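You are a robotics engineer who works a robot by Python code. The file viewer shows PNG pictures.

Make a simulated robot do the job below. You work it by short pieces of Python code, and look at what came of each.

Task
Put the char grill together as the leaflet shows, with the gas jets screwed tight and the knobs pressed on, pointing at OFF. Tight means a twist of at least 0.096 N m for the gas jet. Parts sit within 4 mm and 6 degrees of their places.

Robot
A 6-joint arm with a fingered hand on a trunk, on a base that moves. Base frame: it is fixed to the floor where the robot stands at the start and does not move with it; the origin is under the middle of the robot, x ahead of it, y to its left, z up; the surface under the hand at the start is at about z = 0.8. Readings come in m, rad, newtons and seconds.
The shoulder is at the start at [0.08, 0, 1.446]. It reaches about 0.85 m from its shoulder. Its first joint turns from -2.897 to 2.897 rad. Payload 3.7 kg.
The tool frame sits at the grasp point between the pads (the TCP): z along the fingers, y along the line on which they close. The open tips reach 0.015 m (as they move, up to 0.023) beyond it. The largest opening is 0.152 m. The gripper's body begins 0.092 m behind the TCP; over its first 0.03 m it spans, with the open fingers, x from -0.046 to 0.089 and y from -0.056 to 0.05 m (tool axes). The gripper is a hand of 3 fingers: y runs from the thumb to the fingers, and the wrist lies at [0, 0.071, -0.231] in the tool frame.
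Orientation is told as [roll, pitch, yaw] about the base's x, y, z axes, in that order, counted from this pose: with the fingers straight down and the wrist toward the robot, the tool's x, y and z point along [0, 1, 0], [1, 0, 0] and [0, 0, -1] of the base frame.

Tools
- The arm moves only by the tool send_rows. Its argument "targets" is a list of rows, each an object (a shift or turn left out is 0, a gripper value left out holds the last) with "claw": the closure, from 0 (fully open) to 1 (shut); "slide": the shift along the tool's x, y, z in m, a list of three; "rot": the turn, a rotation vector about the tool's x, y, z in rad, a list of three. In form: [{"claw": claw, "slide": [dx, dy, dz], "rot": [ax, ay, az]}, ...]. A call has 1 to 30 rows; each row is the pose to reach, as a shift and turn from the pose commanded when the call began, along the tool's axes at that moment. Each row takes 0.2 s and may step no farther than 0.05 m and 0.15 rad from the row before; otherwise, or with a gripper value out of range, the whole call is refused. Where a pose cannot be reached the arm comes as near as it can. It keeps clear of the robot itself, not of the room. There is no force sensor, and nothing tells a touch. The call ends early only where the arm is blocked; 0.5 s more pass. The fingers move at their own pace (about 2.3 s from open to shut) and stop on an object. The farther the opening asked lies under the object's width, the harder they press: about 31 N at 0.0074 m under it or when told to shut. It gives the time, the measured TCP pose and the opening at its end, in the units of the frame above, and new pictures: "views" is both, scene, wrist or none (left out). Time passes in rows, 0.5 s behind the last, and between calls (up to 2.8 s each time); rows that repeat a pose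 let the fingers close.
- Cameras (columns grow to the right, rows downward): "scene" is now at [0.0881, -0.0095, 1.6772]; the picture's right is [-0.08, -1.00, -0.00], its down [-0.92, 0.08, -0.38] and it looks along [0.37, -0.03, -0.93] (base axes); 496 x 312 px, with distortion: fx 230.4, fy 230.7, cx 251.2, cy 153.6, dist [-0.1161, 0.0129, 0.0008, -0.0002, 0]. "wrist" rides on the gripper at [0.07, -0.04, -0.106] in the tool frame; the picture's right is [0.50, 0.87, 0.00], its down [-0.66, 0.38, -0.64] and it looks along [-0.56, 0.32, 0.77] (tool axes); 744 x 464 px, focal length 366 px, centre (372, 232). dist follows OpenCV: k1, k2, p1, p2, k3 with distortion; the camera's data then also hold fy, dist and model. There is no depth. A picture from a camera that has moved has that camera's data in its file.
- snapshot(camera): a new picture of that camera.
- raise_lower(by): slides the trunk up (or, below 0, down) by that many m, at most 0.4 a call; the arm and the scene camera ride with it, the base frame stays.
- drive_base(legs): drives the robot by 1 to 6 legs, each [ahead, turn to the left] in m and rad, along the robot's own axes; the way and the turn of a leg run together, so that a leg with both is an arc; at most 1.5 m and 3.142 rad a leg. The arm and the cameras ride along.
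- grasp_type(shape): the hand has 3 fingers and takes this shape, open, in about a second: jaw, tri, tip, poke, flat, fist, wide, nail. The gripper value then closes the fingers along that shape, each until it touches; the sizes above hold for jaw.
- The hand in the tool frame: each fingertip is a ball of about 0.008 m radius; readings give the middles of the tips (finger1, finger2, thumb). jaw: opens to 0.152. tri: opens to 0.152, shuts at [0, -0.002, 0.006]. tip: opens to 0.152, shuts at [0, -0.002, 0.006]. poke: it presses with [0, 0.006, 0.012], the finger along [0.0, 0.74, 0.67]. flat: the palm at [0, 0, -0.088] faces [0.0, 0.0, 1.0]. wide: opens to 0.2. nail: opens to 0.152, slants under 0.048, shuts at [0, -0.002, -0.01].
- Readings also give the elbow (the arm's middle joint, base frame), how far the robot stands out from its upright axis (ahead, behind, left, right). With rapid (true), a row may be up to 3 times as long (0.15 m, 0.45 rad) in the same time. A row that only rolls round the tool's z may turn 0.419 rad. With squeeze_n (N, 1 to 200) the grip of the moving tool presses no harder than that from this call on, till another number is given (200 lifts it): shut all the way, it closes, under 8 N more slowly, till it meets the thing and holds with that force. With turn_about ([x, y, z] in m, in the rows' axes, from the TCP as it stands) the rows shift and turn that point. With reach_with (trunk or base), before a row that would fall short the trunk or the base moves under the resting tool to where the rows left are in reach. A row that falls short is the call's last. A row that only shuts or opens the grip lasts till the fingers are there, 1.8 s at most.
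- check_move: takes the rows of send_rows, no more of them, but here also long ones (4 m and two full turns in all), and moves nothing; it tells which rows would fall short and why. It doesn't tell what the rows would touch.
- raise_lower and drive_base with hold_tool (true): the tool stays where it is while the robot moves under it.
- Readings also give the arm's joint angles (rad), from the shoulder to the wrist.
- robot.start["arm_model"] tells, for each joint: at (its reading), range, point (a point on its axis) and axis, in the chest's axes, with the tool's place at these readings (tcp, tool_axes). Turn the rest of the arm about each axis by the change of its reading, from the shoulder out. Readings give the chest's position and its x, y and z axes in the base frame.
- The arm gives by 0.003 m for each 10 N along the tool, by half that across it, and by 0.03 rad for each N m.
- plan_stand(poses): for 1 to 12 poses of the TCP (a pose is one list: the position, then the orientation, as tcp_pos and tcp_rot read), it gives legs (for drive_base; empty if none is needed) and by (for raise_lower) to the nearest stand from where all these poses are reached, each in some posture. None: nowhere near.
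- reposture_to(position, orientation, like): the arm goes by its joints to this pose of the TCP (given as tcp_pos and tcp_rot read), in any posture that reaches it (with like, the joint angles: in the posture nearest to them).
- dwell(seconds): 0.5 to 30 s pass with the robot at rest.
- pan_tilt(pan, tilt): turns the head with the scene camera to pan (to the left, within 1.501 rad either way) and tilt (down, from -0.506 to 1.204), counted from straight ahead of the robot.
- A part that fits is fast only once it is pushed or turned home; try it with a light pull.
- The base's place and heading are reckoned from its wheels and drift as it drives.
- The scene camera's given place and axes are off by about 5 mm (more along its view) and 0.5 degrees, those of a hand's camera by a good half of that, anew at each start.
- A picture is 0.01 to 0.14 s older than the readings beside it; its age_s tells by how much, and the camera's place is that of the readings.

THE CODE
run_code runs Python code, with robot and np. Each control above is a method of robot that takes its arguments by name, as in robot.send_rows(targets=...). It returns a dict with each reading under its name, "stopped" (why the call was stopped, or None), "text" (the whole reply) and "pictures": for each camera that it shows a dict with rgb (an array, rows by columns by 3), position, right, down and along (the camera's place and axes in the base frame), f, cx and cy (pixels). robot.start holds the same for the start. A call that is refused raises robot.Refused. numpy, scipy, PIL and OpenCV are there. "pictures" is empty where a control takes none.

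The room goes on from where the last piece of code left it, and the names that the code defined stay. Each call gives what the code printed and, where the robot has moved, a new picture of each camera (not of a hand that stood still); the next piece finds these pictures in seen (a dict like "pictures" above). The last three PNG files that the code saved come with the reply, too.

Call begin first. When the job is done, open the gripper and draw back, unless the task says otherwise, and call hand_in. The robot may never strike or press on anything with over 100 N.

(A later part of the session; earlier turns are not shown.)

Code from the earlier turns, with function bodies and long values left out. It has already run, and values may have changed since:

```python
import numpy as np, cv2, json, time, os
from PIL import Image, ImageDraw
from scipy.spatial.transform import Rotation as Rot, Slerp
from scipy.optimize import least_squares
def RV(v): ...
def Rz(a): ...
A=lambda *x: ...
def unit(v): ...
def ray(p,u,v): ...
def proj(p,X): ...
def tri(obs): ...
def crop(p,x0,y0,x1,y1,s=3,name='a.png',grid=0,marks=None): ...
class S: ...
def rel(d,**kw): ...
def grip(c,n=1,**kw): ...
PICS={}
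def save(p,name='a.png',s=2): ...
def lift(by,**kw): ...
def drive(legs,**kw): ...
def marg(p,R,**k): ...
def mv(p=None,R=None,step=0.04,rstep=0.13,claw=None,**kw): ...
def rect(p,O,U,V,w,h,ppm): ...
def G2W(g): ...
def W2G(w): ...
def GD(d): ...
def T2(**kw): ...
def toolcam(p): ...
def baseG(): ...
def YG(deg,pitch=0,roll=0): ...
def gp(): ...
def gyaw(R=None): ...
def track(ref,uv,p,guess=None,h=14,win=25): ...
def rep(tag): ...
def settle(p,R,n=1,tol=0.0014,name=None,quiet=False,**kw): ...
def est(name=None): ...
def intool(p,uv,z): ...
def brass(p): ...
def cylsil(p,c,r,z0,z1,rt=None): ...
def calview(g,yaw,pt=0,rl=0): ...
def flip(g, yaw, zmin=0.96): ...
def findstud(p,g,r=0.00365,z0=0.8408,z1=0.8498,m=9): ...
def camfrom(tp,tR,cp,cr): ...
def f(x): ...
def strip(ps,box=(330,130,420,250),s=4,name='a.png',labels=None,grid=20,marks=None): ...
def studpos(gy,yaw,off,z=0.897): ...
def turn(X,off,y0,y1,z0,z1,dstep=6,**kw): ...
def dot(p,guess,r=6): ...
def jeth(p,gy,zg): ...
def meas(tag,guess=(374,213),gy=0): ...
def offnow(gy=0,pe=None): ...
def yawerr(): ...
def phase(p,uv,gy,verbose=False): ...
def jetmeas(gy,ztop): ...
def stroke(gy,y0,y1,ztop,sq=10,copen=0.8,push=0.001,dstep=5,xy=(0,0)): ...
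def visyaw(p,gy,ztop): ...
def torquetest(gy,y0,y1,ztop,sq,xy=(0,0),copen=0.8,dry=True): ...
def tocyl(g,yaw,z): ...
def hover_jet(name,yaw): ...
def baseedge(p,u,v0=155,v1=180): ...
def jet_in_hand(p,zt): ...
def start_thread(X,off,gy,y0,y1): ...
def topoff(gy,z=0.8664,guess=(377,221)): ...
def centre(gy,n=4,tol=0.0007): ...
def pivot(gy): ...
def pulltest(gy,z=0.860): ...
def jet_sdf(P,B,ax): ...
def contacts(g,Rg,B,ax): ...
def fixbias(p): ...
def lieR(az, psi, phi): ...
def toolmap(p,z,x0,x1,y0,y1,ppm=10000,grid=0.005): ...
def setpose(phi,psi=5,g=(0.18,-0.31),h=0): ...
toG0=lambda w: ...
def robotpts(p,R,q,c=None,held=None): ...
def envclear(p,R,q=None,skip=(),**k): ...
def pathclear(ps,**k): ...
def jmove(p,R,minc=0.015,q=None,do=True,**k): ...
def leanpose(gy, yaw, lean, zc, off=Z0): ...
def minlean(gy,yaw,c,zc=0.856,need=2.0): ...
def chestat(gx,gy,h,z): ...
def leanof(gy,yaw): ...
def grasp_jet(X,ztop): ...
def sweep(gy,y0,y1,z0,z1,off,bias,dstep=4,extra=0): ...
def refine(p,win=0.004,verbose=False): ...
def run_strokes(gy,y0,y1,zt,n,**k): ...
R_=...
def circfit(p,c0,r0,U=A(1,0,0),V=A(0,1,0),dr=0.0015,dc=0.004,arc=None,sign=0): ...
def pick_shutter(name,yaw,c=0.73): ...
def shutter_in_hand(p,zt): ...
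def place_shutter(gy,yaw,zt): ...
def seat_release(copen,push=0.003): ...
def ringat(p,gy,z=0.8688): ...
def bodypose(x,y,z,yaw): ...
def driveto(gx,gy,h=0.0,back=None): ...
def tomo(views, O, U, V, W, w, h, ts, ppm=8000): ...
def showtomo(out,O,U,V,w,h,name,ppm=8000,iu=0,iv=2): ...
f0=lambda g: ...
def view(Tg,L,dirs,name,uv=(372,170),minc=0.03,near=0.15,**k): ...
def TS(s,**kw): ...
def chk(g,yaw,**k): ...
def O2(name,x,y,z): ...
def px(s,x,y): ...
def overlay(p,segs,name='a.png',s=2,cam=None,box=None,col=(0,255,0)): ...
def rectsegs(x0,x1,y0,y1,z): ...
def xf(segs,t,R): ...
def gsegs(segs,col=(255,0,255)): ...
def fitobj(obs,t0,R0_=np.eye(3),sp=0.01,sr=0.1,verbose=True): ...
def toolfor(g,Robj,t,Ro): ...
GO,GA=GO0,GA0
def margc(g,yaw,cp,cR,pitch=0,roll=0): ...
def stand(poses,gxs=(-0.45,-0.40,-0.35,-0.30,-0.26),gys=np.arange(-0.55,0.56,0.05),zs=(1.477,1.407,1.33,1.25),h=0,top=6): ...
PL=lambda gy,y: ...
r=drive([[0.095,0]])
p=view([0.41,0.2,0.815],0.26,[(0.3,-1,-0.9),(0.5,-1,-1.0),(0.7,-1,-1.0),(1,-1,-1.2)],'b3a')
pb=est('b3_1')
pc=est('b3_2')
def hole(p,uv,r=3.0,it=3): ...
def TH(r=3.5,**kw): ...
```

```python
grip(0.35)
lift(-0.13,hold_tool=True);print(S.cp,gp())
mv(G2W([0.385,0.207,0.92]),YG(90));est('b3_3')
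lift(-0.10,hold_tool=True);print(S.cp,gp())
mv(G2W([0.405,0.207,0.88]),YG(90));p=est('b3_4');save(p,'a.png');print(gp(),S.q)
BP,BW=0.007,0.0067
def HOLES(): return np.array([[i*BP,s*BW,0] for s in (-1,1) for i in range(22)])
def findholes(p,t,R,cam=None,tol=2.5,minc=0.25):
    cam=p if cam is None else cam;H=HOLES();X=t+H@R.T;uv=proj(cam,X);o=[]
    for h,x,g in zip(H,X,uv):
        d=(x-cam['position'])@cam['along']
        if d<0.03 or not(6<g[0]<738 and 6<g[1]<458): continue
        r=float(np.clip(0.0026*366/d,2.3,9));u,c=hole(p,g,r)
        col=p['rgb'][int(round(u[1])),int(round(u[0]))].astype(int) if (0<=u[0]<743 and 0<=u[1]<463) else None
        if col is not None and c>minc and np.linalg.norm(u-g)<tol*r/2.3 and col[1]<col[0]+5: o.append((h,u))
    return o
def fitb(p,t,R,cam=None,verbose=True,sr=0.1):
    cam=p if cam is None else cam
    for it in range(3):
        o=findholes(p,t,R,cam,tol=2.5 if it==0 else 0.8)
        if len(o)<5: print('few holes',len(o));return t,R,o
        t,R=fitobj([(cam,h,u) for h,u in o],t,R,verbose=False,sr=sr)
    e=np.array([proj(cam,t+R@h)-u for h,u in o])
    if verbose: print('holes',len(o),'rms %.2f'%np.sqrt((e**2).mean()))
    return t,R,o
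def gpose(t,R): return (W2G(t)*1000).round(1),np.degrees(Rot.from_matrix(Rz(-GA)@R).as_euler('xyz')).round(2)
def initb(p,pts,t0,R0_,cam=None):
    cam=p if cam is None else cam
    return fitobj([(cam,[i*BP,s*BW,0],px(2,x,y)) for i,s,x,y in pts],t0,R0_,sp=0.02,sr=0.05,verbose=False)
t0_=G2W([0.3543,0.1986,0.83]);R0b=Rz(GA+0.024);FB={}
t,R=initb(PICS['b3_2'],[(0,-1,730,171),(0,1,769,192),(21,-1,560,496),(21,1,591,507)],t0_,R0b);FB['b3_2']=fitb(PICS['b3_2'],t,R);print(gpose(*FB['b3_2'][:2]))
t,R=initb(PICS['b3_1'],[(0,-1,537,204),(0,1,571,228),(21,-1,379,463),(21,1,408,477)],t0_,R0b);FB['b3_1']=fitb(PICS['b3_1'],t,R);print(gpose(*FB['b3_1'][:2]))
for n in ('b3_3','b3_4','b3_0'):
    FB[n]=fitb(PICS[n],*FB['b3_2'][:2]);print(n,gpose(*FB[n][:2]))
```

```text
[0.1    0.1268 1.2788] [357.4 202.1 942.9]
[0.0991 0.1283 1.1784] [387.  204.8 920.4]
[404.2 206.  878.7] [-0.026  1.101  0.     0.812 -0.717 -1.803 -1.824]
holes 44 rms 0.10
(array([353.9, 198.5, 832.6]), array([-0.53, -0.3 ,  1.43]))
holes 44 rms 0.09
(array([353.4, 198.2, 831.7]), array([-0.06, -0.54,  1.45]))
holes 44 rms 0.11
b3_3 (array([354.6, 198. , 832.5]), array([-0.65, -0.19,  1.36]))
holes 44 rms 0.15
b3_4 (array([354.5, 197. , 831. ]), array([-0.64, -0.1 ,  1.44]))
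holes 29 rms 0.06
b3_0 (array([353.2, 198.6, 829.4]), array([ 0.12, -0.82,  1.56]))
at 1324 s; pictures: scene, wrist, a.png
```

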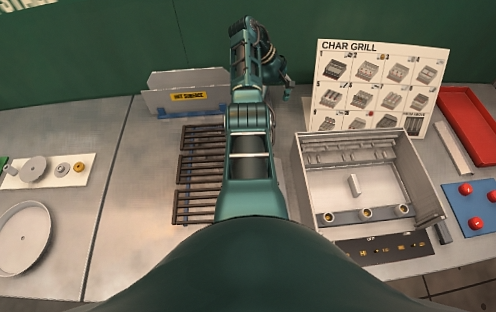

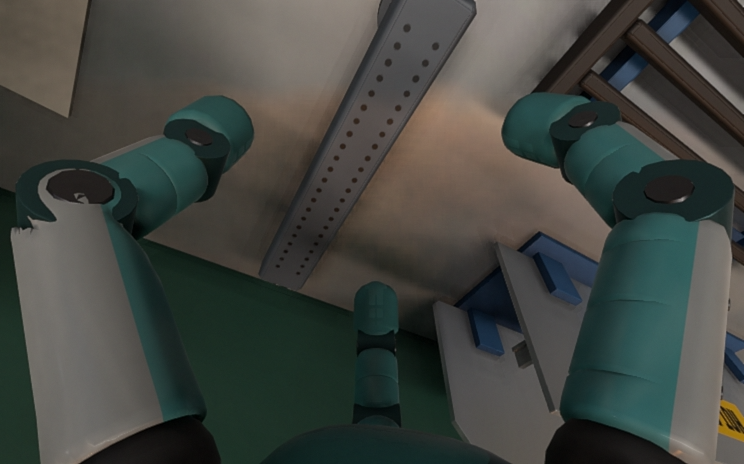

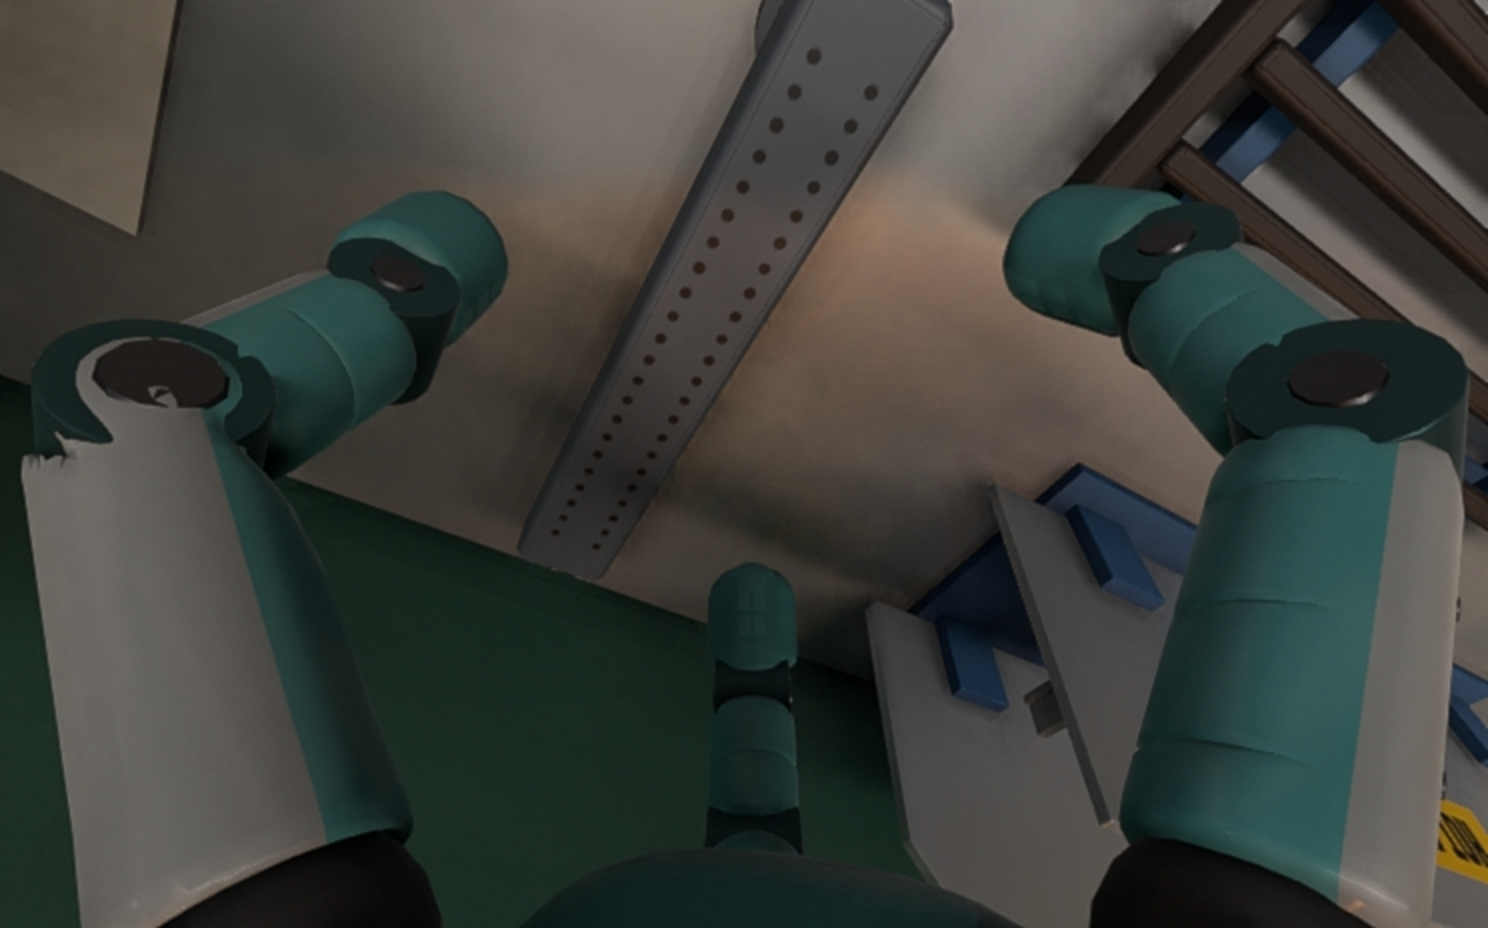

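```python
def objcam(p,t,R):
    q=dict(p);q['position']=R.T@(p['position']-t)
    for k in ('right','down','along'): q[k]=R.T@p[k]
    return q
p=PICS['b2_0']
print(proj(p,G2W([-0.037,0.285,0.831])))
t,R=fitobj([(p,[0,-BW,0],A(508,103.5)),(p,[0,BW,0],A(524.7,92.8)),(p,[21*BP,-BW,0],A(571.3,223)),(p,[21*BP,BW,0],A(585.3,216.5))],G2W([-0.037,0.29,0.831]),Rz(GA+np.pi/2),sp=0.03,sr=0.05)
FB['b2_0']=fitb(p,t,R);print(gpose(*FB['b2_0'][:2]))
OC={n:objcam(PICS[n],*FB[n][:2]) for n in FB}
def edgept(p,uv,nrm,r=2.5):
    g=cv2.cvtColor(p['rgb'],cv2.COLOR_RGB2GRAY).astype(np.float32);s=np.arange(-r,r+.01,0.1);tn=A(-nrm[1],nrm[0])
    pr=np.mean([cv2.remap(g,(uv[0]+k*tn[0]+s*nrm[0]).astype(np.float32)[None],(uv[1]+k*tn[1]+s*nrm[1]).astype(np.float32)[None],cv2.INTER_CUBIC)[0] for k in (-1,0,1)],0)
    d=np.convolve(np.gradient(pr),np.ones(7)/7,'same');i=np.argmax(d[3:-3])+3;return A(uv)+s[i]*A(nrm)
SIL={'b3_1':([(258.7,88),(262,78),(268,71),(280,67),(290,68),(298,73),(305,82),(302,111),(299,115)],(284,92)),
'b3_2':([(347.5,78),(347.7,70),(351,59),(357,51),(365,45.5),(379,43.7),(386,45.5),(394,51),(398,57)],(375,72)),
'b3_0':([(146.5,30),(144,20),(139,10),(133,4),(145,39),(141,45)],(112,22)),
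'b2_0':([(483.5,88),(486,78),(494,68),(503,62.5),(512,61),(529,74),(530.5,78),(488,102),(493,106)],(508,87))}
E=[(n,edgept(PICS[n],A(u),unit(A(u)-A(c)))) for n,(us,c) in SIL.items() for u in us]
def f(x):
    o=[]
    for n,u in E:
        P,d=ray(OC[n],*u);zs=np.linspace(x[3],x[4],30);X=P+np.outer((zs-P[2])/d[2],d);o.append(np.hypot(X[:,0]-x[0],X[:,1]-x[1]).min()-x[2])
    return np.r_[np.array(o)/0.0003,(x[3]+0.031)/0.002,(x[4]+0.018)/0.005,x[1]/0.0005]
s=least_squares(f,[-0.005,0,0.018,-0.031,-0.018],x_scale=0.001,loss='soft_l1');print((s.x*1000).round(2),(s.fun*0.3).round(1))
ims=[]
for n in ('b3_2','b3_1','b3_3','b2_0'):
    im=rect(OC[n],A(-0.03,0.025,0),A(1,0,0),A(0,-1,0),0.21,0.05,6000);ims.append(im)
I=Image.fromarray(np.vstack(ims));d=ImageDraw.Draw(I)
for x in range(-30,180,10): d.line([(x+30)*6,0,(x+30)*6,1200],fill=(0,255,255),width=0);d.text(((x+30)*6+2,2),str(x),fill=(255,255,0))
I.save('a.png')
```

```text
[514.4165  99.9546]
t mm [315.6 147.  831.6] rot deg [ 0.62  0.09 -2.41] res px [-0.   0.   0.   0.  -0.1  0.   0.1 -0.1]
holes 44 rms 0.07
(array([-38.7, 285. , 831.1]), array([-0.1 , -0.64, 87.6 ]))
[ -1.77   0.06  17.44 -29.53 -17.94] [ 0.2  0.4  0.1  0.1  0.1 -0.   0.   0.1 -0.3 -0.1 -0.1 -0.2 -0.4 -0.2 -0.3 -0.1  0.   0.1 -0.1  0.   0.2  0.1 -0.1  0.   0.1 -0.1 -0.2 -0.1  0.2  0.   0.
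  0.2  0.   0.2  0.   0. ]
at 1324 s; pictures: a.png
```

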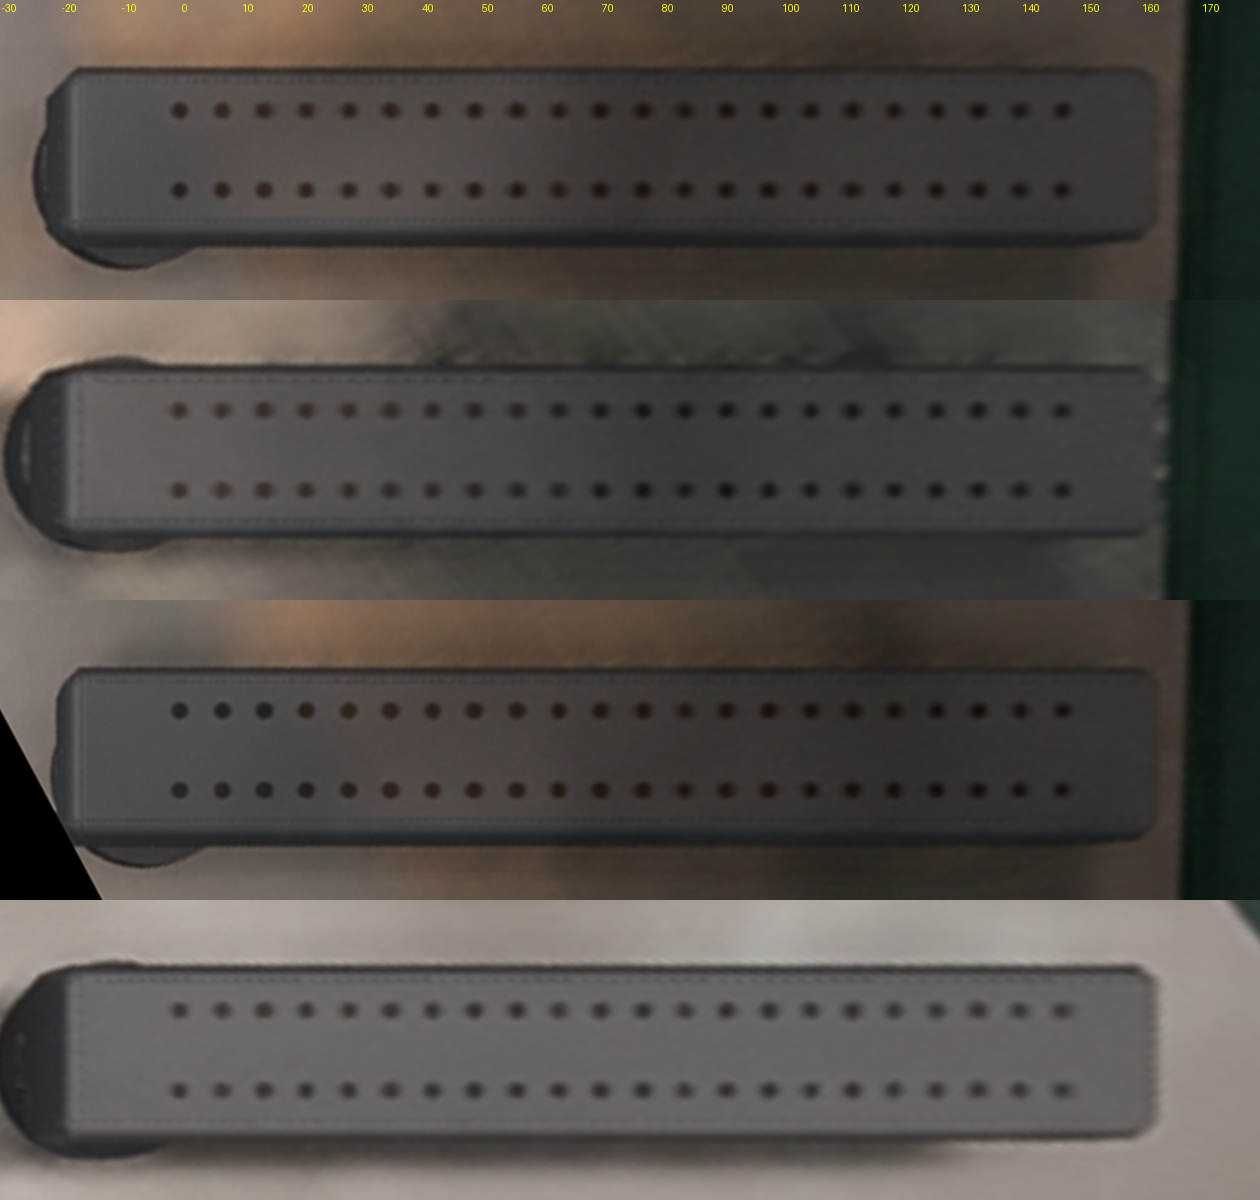

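```python
P,d=ray(OC['b3_2'],406.5,63);print('bar bottom',(P+d*((-0.0183-P[0])/d[0]))*1000,(P+d*((0.014-P[1])/d[1]))*1000)
SX=-0.0017
grip(0.52)
lift(-0.035,hold_tool=True);print(S.cp)
p=est();tb,Rb,o=fitb(p,*FB['b3_4'][:2]);g,e=gpose(tb,Rb);print(g,e)
yaw=90+e[2];C=tb+Rb@A(0.066,0,0)
P=C+YG(yaw)@A(0,0.0073,0);P[2]=0.8265;print(W2G(P),marg(P,YG(yaw)))
mv(P+A(0,0,0.03),YG(yaw))
p=settle(P,YG(yaw),step=0.015)
tb,Rb,o=fitb(p,tb,Rb);print('in tool',p['tR'].T@(tb+Rb@A(0.066,0,0)-p['tp'])*1000)
save(p,'a.png')
```

```text
bar bottom [-18.3     12.9089 -20.109 ] [-17.3328  14.     -24.9984]
[0.0998 0.1276 1.1458]
holes 44 rms 0.15
[354.4 197.2 831.7] [-0.66 -0.09  1.47]
[0.4202 0.2062 0.8265] 0.3578059310783983
settle 0 err mm [ 0.1 -0.4 -1.3] rot [-0.006  0.003 -0.003]
holes 44 rms 0.20
in tool [-0.5755 -6.94   -4.865 ]
at 1329 s; pictures: scene, wrist, a.png
```

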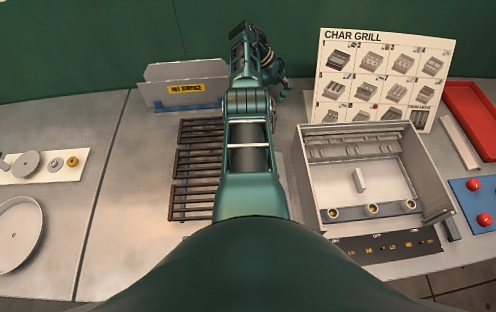

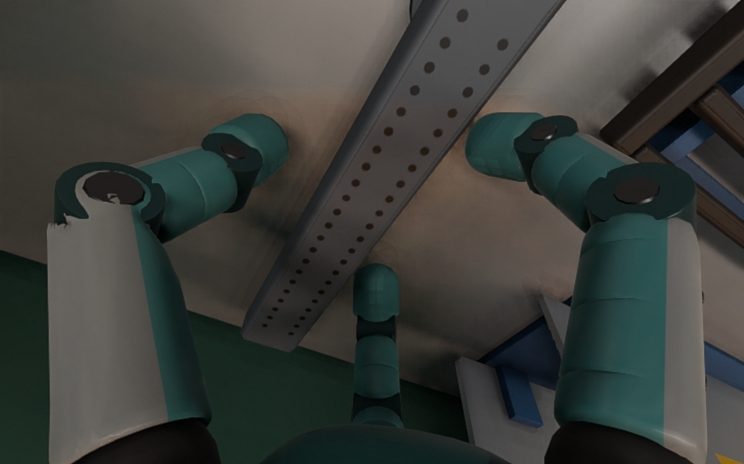

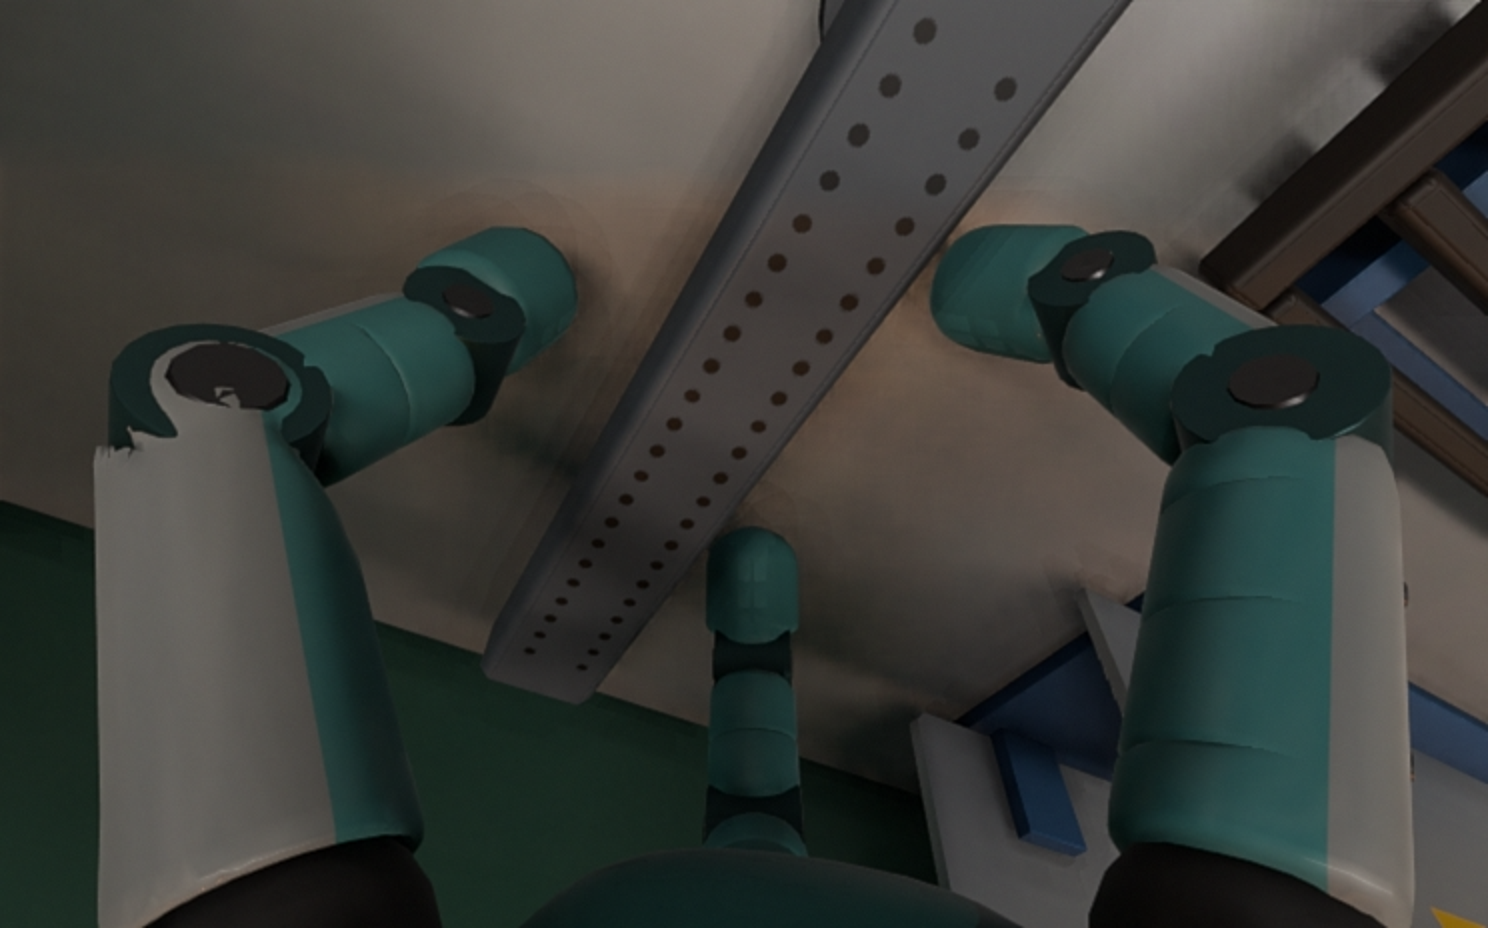

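```python
def intoolpose(p,t,R): return p['tR'].T@(t-p['tp']),p['tR'].T@R
tB,RB=intoolpose(p,tb,Rb)
grip(0.745,3,squeeze_n=200)
print(S.w,S.tips*1000)
def heldb(name=None,verbose=True,tol=None):
    global tB,RB
    p=est(name);c=toolcam(p)
    tB,RB,o=fitb(p,tB,RB,cam=c,verbose=False)
    if verbose:
        Rw=p['tR']@RB;tw=p['tp']+p['tR']@tB
        print('holes',len(o),'tool t',(tB*1000).round(1),'| socket top G',gpose(tw+Rw@A(SX,0,0),Rw),'w',S.w)
    return p
p=heldb();save(p,'a.png')
```

```text
0.0421 [[ 17.7  11.    3. ]
 [-18.4   9.1   2.5]
 [ -0.2 -30.2   6.7]]
few holes 3
holes 3 tool t [65.4 -7.1 -4.6] | socket top G (array([353.4, 197.1, 829.6]), array([-0.63, -0.01,  1.45])) w 0.0421
at 1331 s; pictures: scene, wrist, a.png
```

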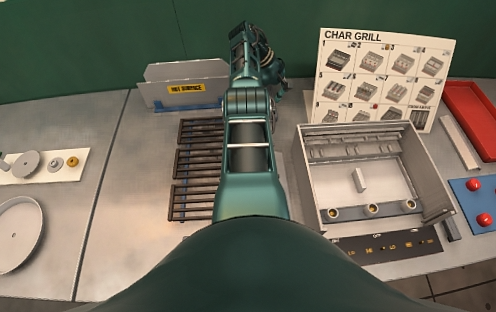

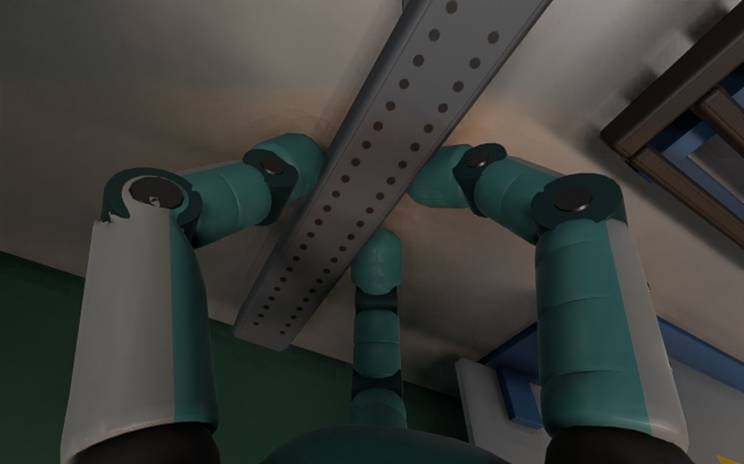

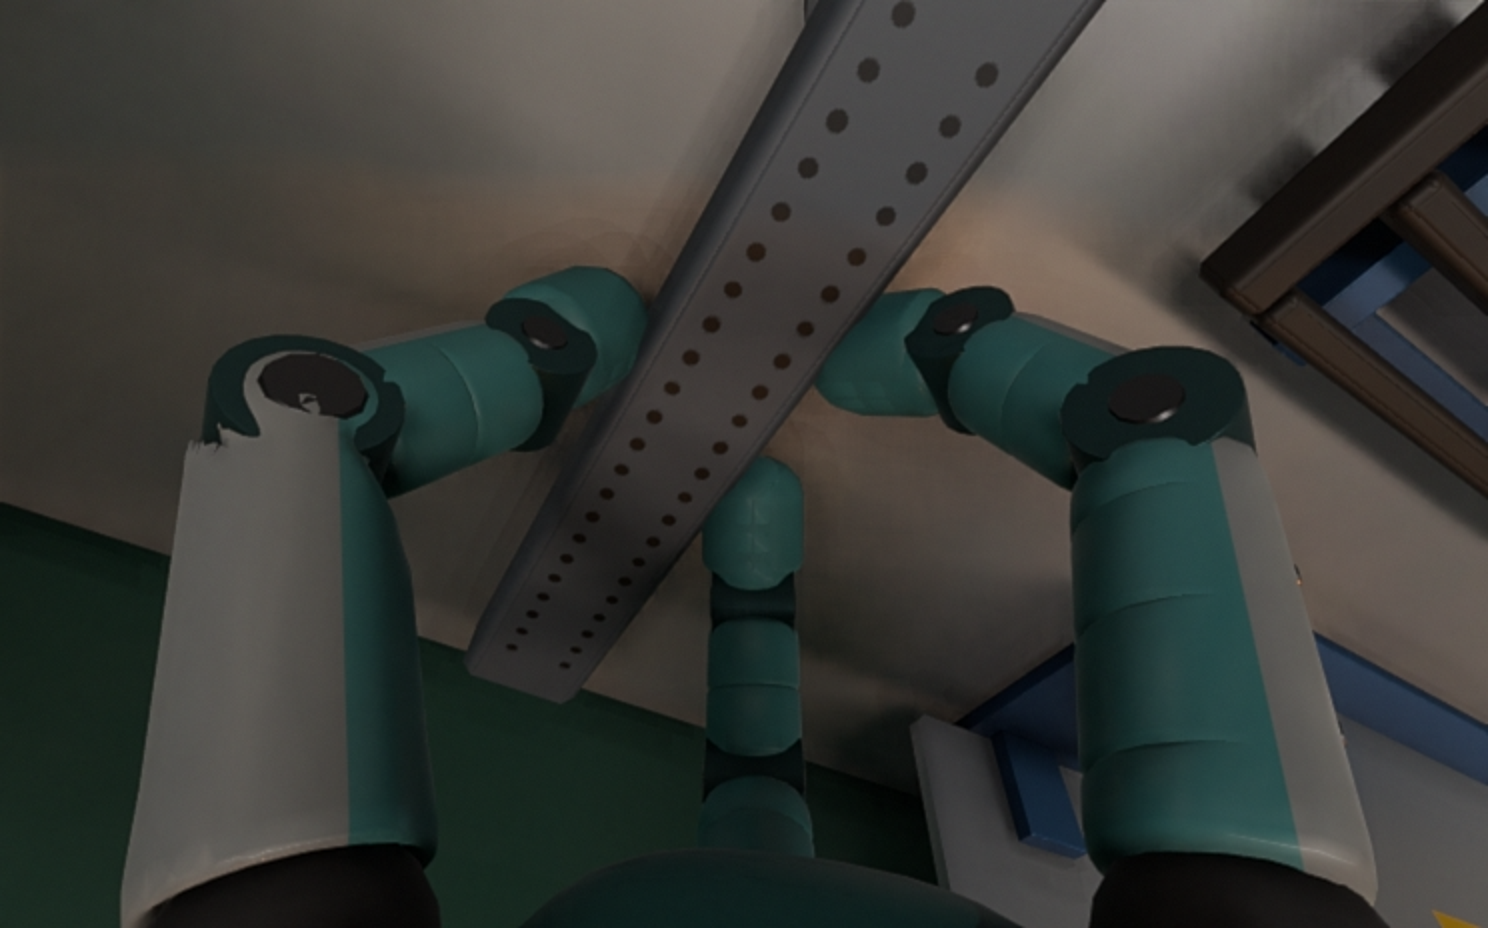

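```python
def coarseb(p,t,R,cam=None,rng=(0.003,0.006,0.003),ang=0.03):
    cam=p if cam is None else cam
    g=cv2.cvtColor(p['rgb'],cv2.COLOR_RGB2GRAY).astype(np.float32)
    cl=cv2.morphologyEx(g,cv2.MORPH_CLOSE,cv2.getStructuringElement(cv2.MORPH_ELLIPSE,(17,17)));d=np.clip((cl-g)/(cl+5),0,0.5)
    rgb=p['rgb'].astype(int);d[(rgb[...,1]>rgb[...,0]+8)]=0
    d=cv2.GaussianBlur(d,(0,0),1.5);H=HOLES();Hc=H.mean(0);M=H+A(BP/2,0,0);rs=np.random.RandomState(0)
    def sc(x):
        Rn=R@RV(x[3:]);tn=t+R@(Hc+x[:3])-Rn@Hc
        uv=proj(cam,tn+np.r_[H,M]@Rn.T).astype(np.float32);v=cv2.remap(d,uv[None,:,0],uv[None,:,1],cv2.INTER_LINEAR)[0]
        return v[:44].sum()-v[44:].sum(),tn,Rn
    lim=np.r_[rng,ang*0.3,ang,ang];X=rs.uniform(-1,1,(3000,6))*lim;X[0]=0
    for k in range(5):
        v=np.array([sc(x)[0] for x in X]);B=X[np.argsort(-v)[:15]];X=np.r_[B,np.repeat(B,30,0)+rs.randn(450,6)*lim*0.15*0.7**k]
    s,tn,Rn=sc(B[0]);return tn,Rn
def heldb(name=None,verbose=True):
    global tB,RB
    p=est(name);c=toolcam(p)
    t,R,o=fitb(p,tB,RB,cam=c,verbose=False)
    if len(o)<32:
        t,R=coarseb(p,tB,RB,cam=c);t,R,o=fitb(p,t,R,cam=c,verbose=False)
    tB,RB=t,R;p['tB'],p['RB']=t,R
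    if verbose:
        Rw=p['tR']@RB;tw=p['tp']+p['tR']@tB
        print('holes',len(o),'tool t',(tB*1000).round(1),np.degrees(Rot.from_matrix(RB@RBn.T).as_rotvec()).round(2),'| socket top G',*gpose(tw+Rw@A(SX,0,0),Rw),'w',S.w)
    return p
RBn=YG(90).T@Rz(GA)
p=heldb()
rel([0,0,0.02],step=0.007)
p=heldb();print(S.tips*1000);save(p,'a.png')
```

```text
few holes 3
code139:9: RuntimeWarning: divide by zero encountered in scalar divide
  return A(u,v),float(c/bg)
holes 43 tool t [ 65.5 -10.8  -5.5] [-1.43 -0.18  0.05] | socket top G [353.3 193.5 830.5] [1.1  0.05 1.23] w 0.0421
holes 23 tool t [64.3 -9.4 -3.5] [0.58 2.45 1.15] | socket top G [355.8 194.7 849.3] [-0.8   2.72  0.11] w 0.0419
[[ 17.7  11.    3. ]
 [-18.   11.5   3.3]
 [ -0.2 -30.2   6.7]]
at 1332 s; pictures: scene, wrist, a.png
```

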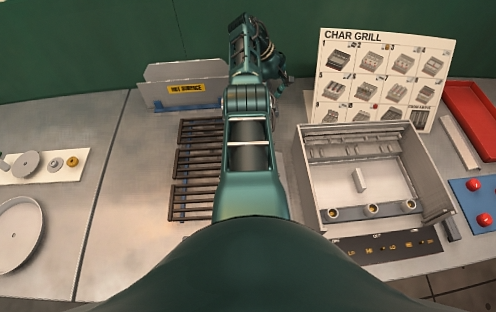

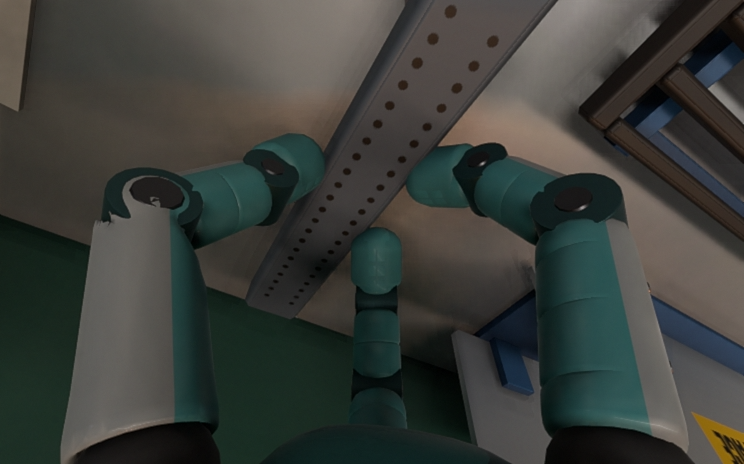

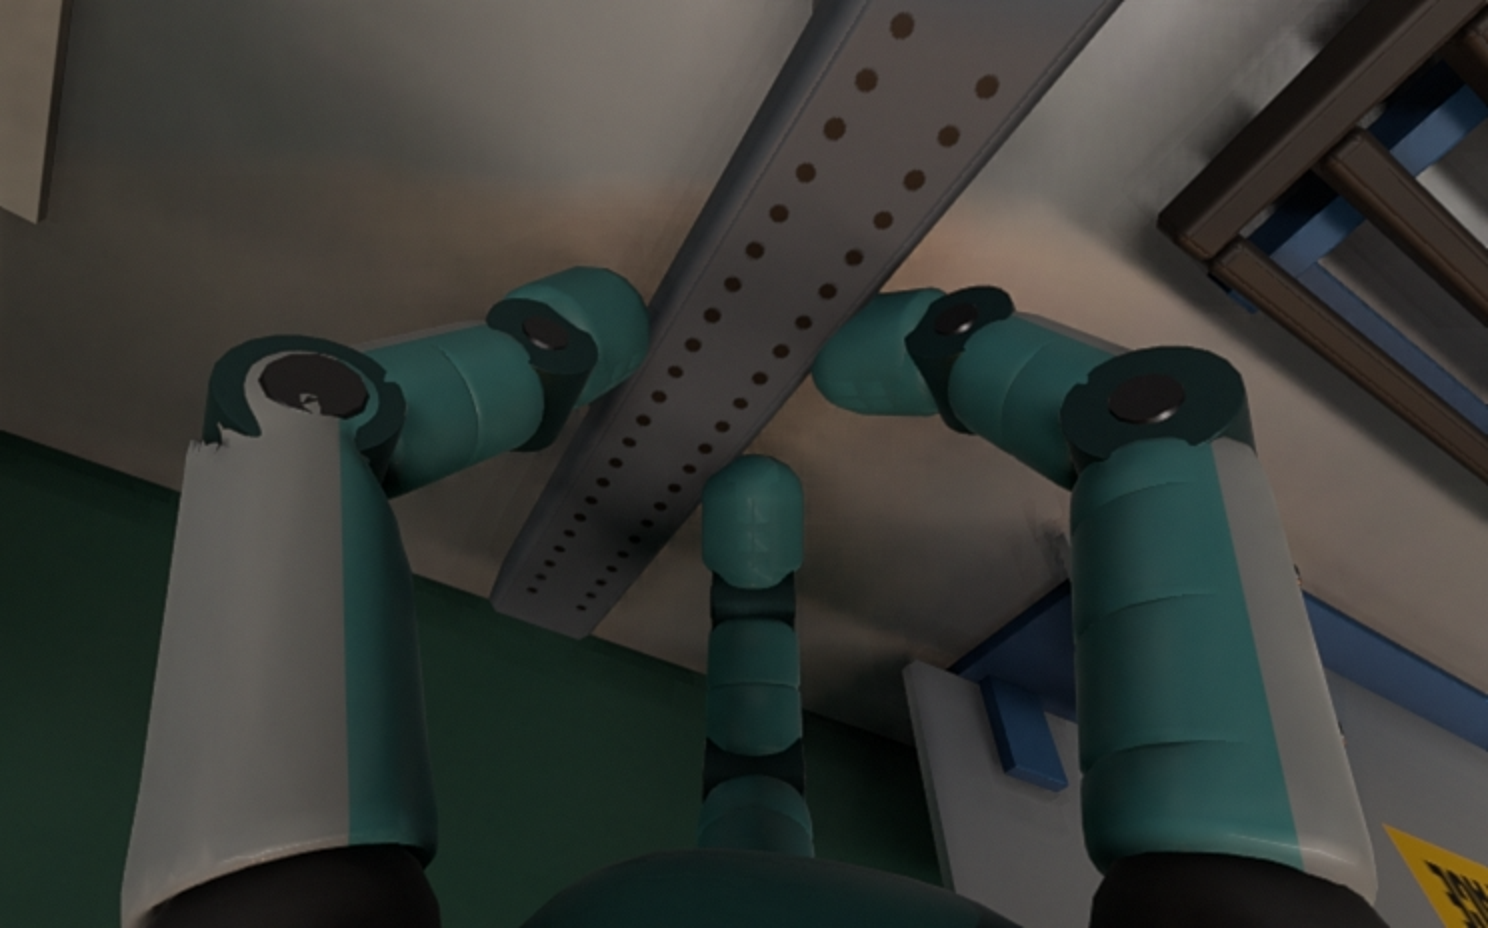

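```python
c=toolcam(p)
t,R=fitobj([(c,[i*BP,s*BW,0],px(2,x,y)) for i,s,x,y in [(0,-1,902,25),(0,1,987,86),(21,-1,532,590),(21,1,581,607),(5,-1,754,250),(5,1,827,291)]],tB,RB,sp=0.02,sr=0.3)
tB,RB=t,R;p=heldb()
rel([0,0,-0.02],step=0.005)
grip(0.55,2)
p=est();t,R=coarseb(p,tb-GD([0,0.003,0]),Rb);tb,Rb,o=fitb(p,t,R);print(gpose(tb,Rb));save(p,'a.png')
```

```text
t mm [ 64.8 -11.   -8.8] rot deg [-0.8   5.36 -1.41] res px [-0.4 -0.1  0.2  0.2 -0.4  0.   0.2 -0.  -0.1 -0.   0.5 -0.2]
holes 44 tool t [ 65.4 -10.3  -2.9] [ 6.59  5.66 -0.86] | socket top G [354.8 193.7 848.9] [-6.75  5.96  1.8 ] w 0.0419
holes 43 rms 0.20
(array([355.6, 191.3, 830. ]), array([-0.54, -0.05,  1.26]))
at 1335 s; pictures: scene, wrist, a.png
```

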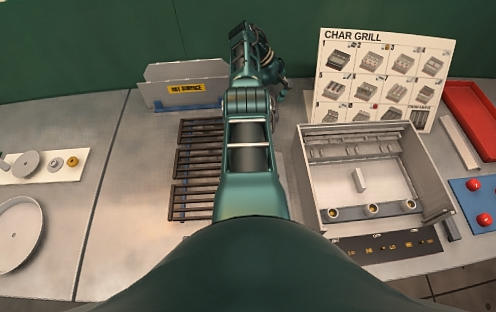

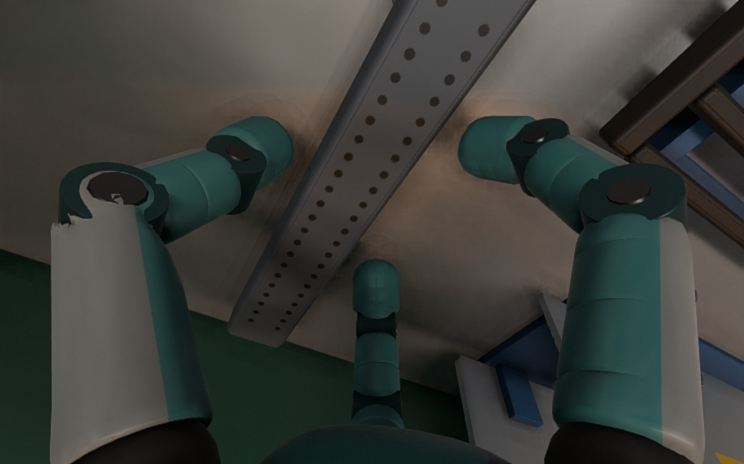

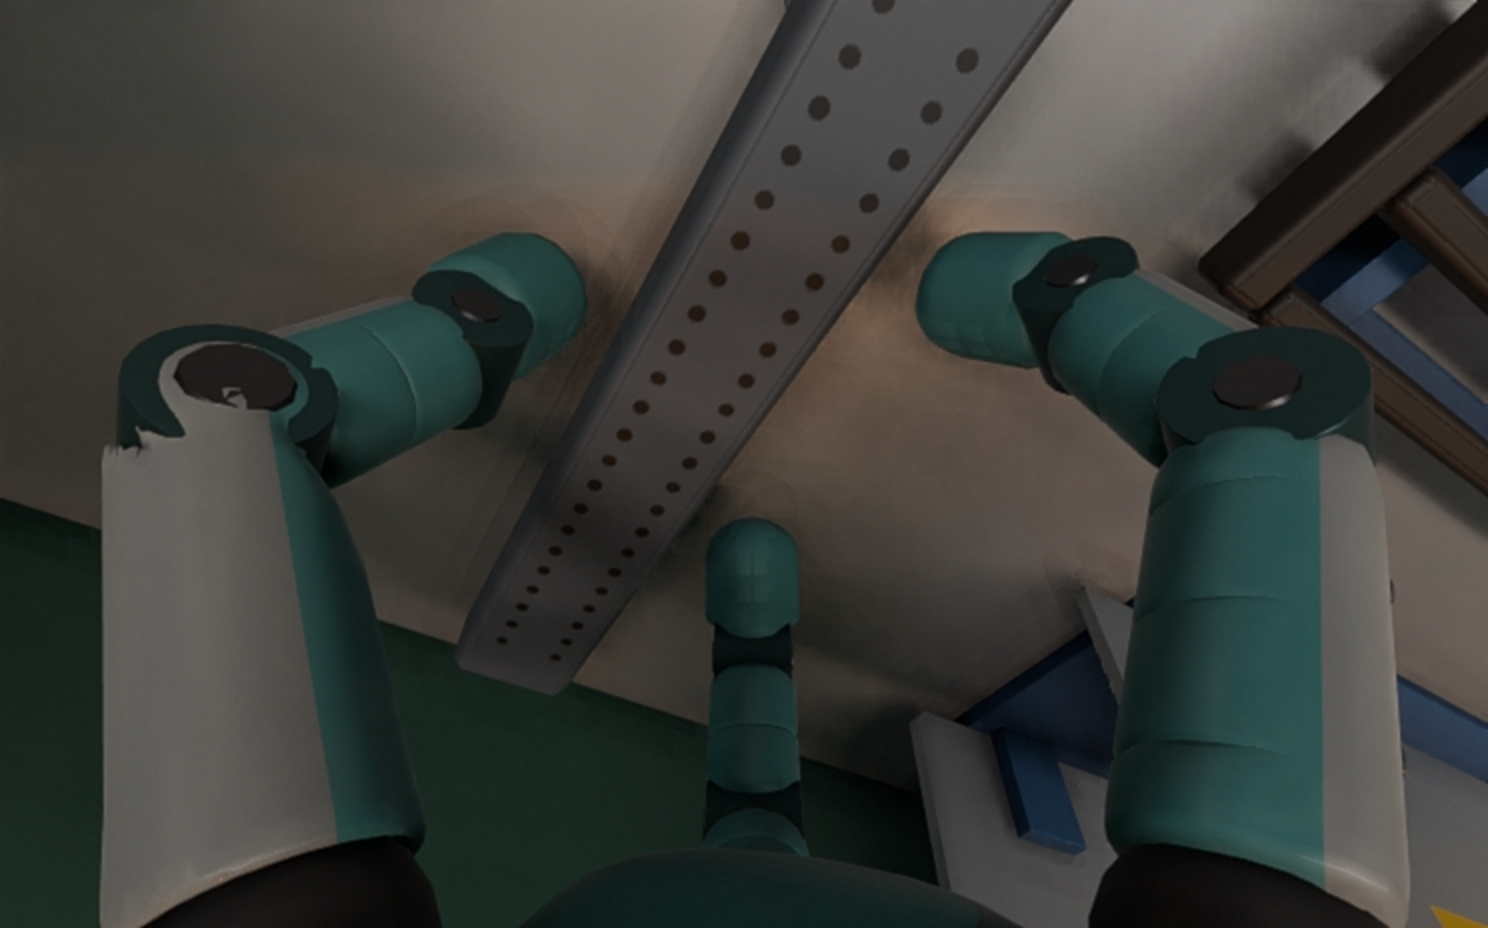

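```python
def bgrasp(tb,Rb,yaw0,hx=0.073,oy=0.011,dz=-0.0045):
    e=gpose(tb,Rb)[1];R=Rz(np.radians(e[2]))@YG(yaw0);C=tb+Rb@A(hx,0,0)
    P=C+R@A(0,oy,0);P[2]=C[2]+dz;return P,R
P,R=bgrasp(tb,Rb,90);print(W2G(P),marg(P,R))
p=settle(P,R)
t,R_=coarseb(p,tb,Rb);tb,Rb,o=fitb(p,t,R_);tB,RB=intoolpose(p,tb,Rb);print(tB*1000)
grip(1.0,3,squeeze_n=200);print(S.w,S.tips*1000)
tB=tB+A(0,-0.004,0);p=heldb();save(p,'a.png')
rel([0,0,0.015],step=0.005)
p=heldb();print(S.tips*1000);save(p,'b.png')
```

```text
[0.4283 0.2039 0.8256] -9
path fails at 0 [0.7894 0.153  0.8256] [0.     0.     1.7762] None [-0.03   1.197  0.     0.513 -0.705 -1.644 -1.707]
Traceback (most recent call last):
  File "code146", line 5, in <module>
    p=settle(P,R)
  File "code38", line 3, in settle
    mv(p,R,**kw)
    ~~^^^^^^^^^^
Stop: path not feasible
at 1335 s; pictures: none, as the robot has not moved
```

```python
rel([-0.01,0,0.04])
r=drive([[0.015,0]]);print(r.get('stopped'),baseG())
p=est();t,R_=coarseb(p,tb,Rb,rng=(0.0034,0.005,0.003));tb,Rb,o=fitb(p,t,R_);print(gpose(tb,Rb));overlay(p,xf([([0,-BW,0],[0,BW,0]),([21*BP,-BW,0],[21*BP,BW,0])],tb,Rb),'c.png')
P,R=bgrasp(tb,Rb,90);print(W2G(P),marg(P,R))
```

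```text
base [0.1128 0.1277 0.119 ] None
None [-0.2416  0.3024 -0.0644]
holes 39 rms 0.16
(array([354.8, 191.9, 830.9]), array([-0.66, -0.11,  1.23]))
[0.4275 0.2045 0.8265] 0.2924377331049337
at 1337 s; pictures: scene, wrist, c.png
```

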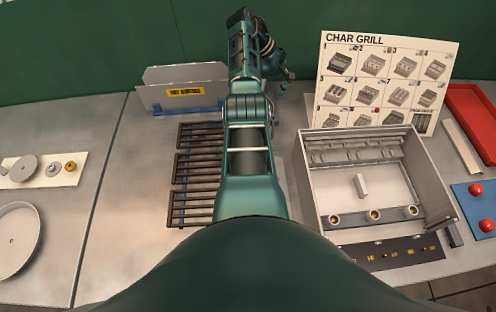

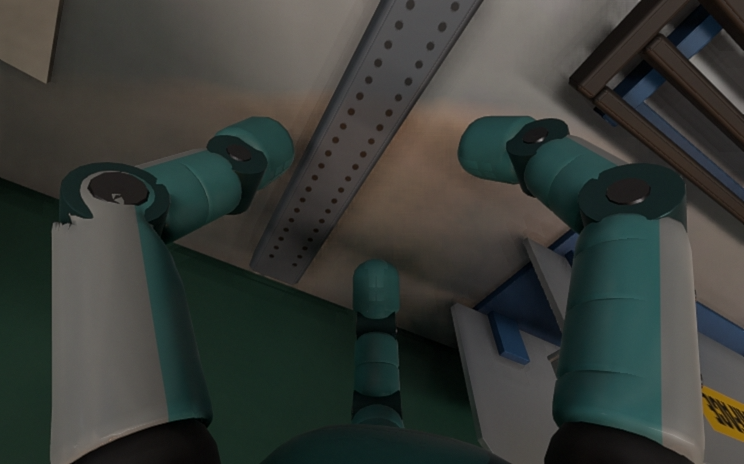

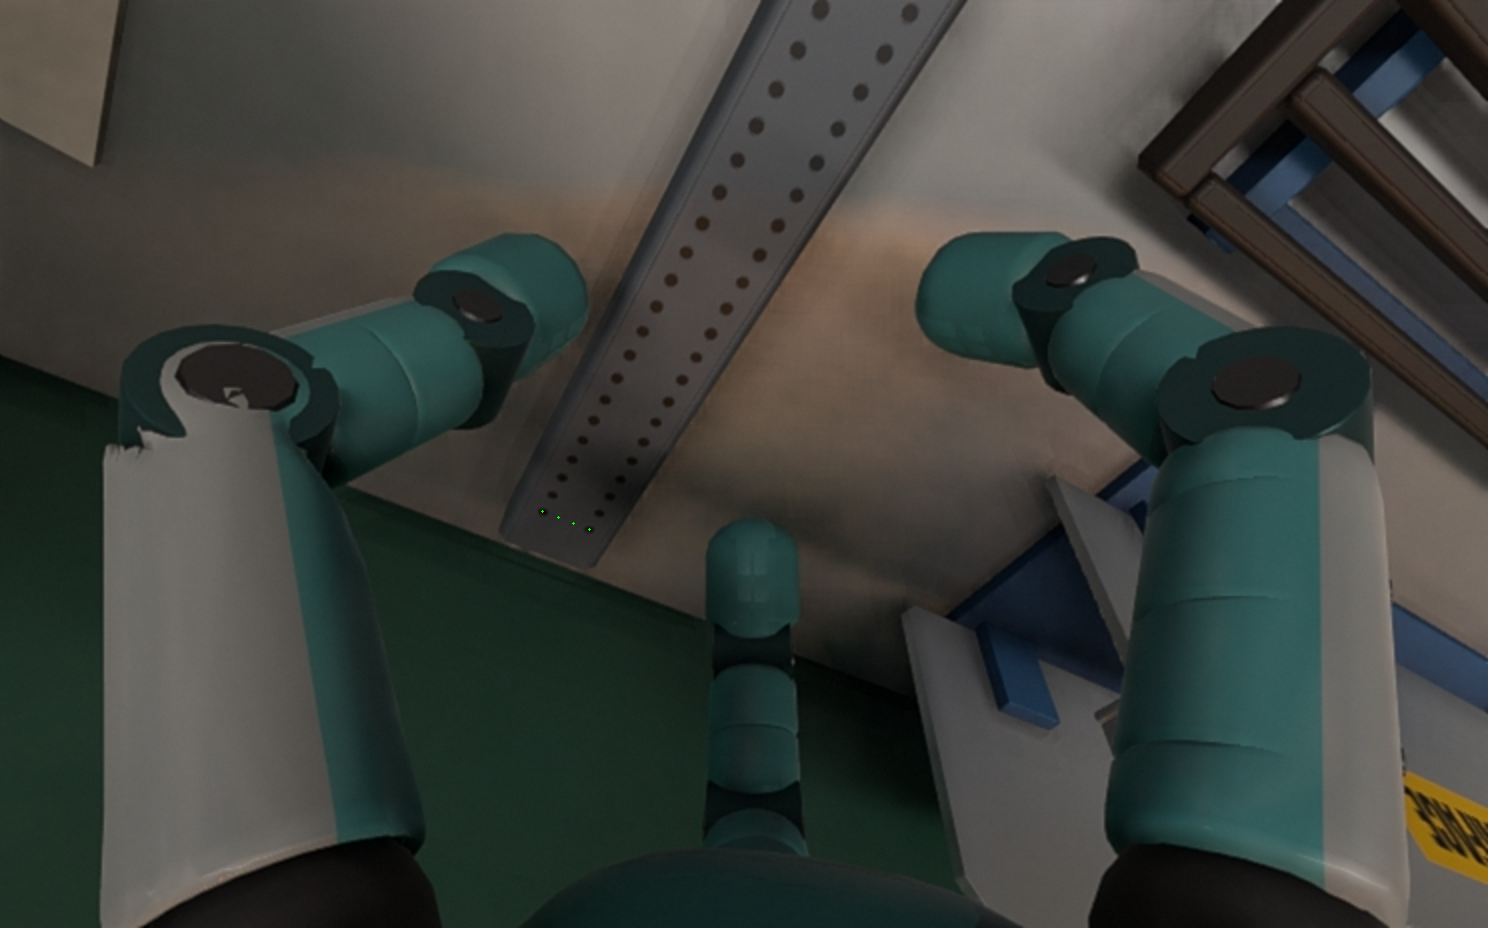

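```python
P,R=bgrasp(tb,Rb,90,hx=0.072,dz=-0.006)
p=settle(P,R,step=0.015)
t,R_=coarseb(p,tb,Rb);tb,Rb,o=fitb(p,t,R_);tB,RB=intoolpose(p,tb,Rb);print(tB*1000)
grip(1.0,3,squeeze_n=200);print(S.w,S.tips*1000)
tB=tB+A(0,-0.004,0);p=heldb();save(p,'a.png')
rel([0,0,0.015],step=0.005)
p=heldb();print(S.tips*1000);save(p,'b.png')
```

```text
settle 1 err mm [ 0.1  0.4 -0.5] rot [ 0.004 -0.003  0.   ]
holes 43 rms 0.21
[ 71.4716 -11.4136  -6.547 ]
0.0357 [[  5.5   3.4   1.8]
 [ -7.3   4.1  -0.1]
 [ -0.3 -37.1   6.7]]
few holes 3
holes 41 tool t [ 70.6 -18.2  -9. ] [-7.03  0.74  0.58] | socket top G [355.1 185.  832.1] [7.23 0.35 0.76] w 0.0357
holes 42 tool t [ 69.5 -17.8 -13.7] [-7.49  4.53  1.23] | socket top G [354.8 185.6 852.1] [7.68 4.42 0.37] w 0.0357
[[  5.2   2.8   1.9]
 [ -7.3   4.1  -0.1]
 [ -0.3 -37.1   6.7]]
at 1343 s; pictures: scene, wrist, a.png, b.png
```

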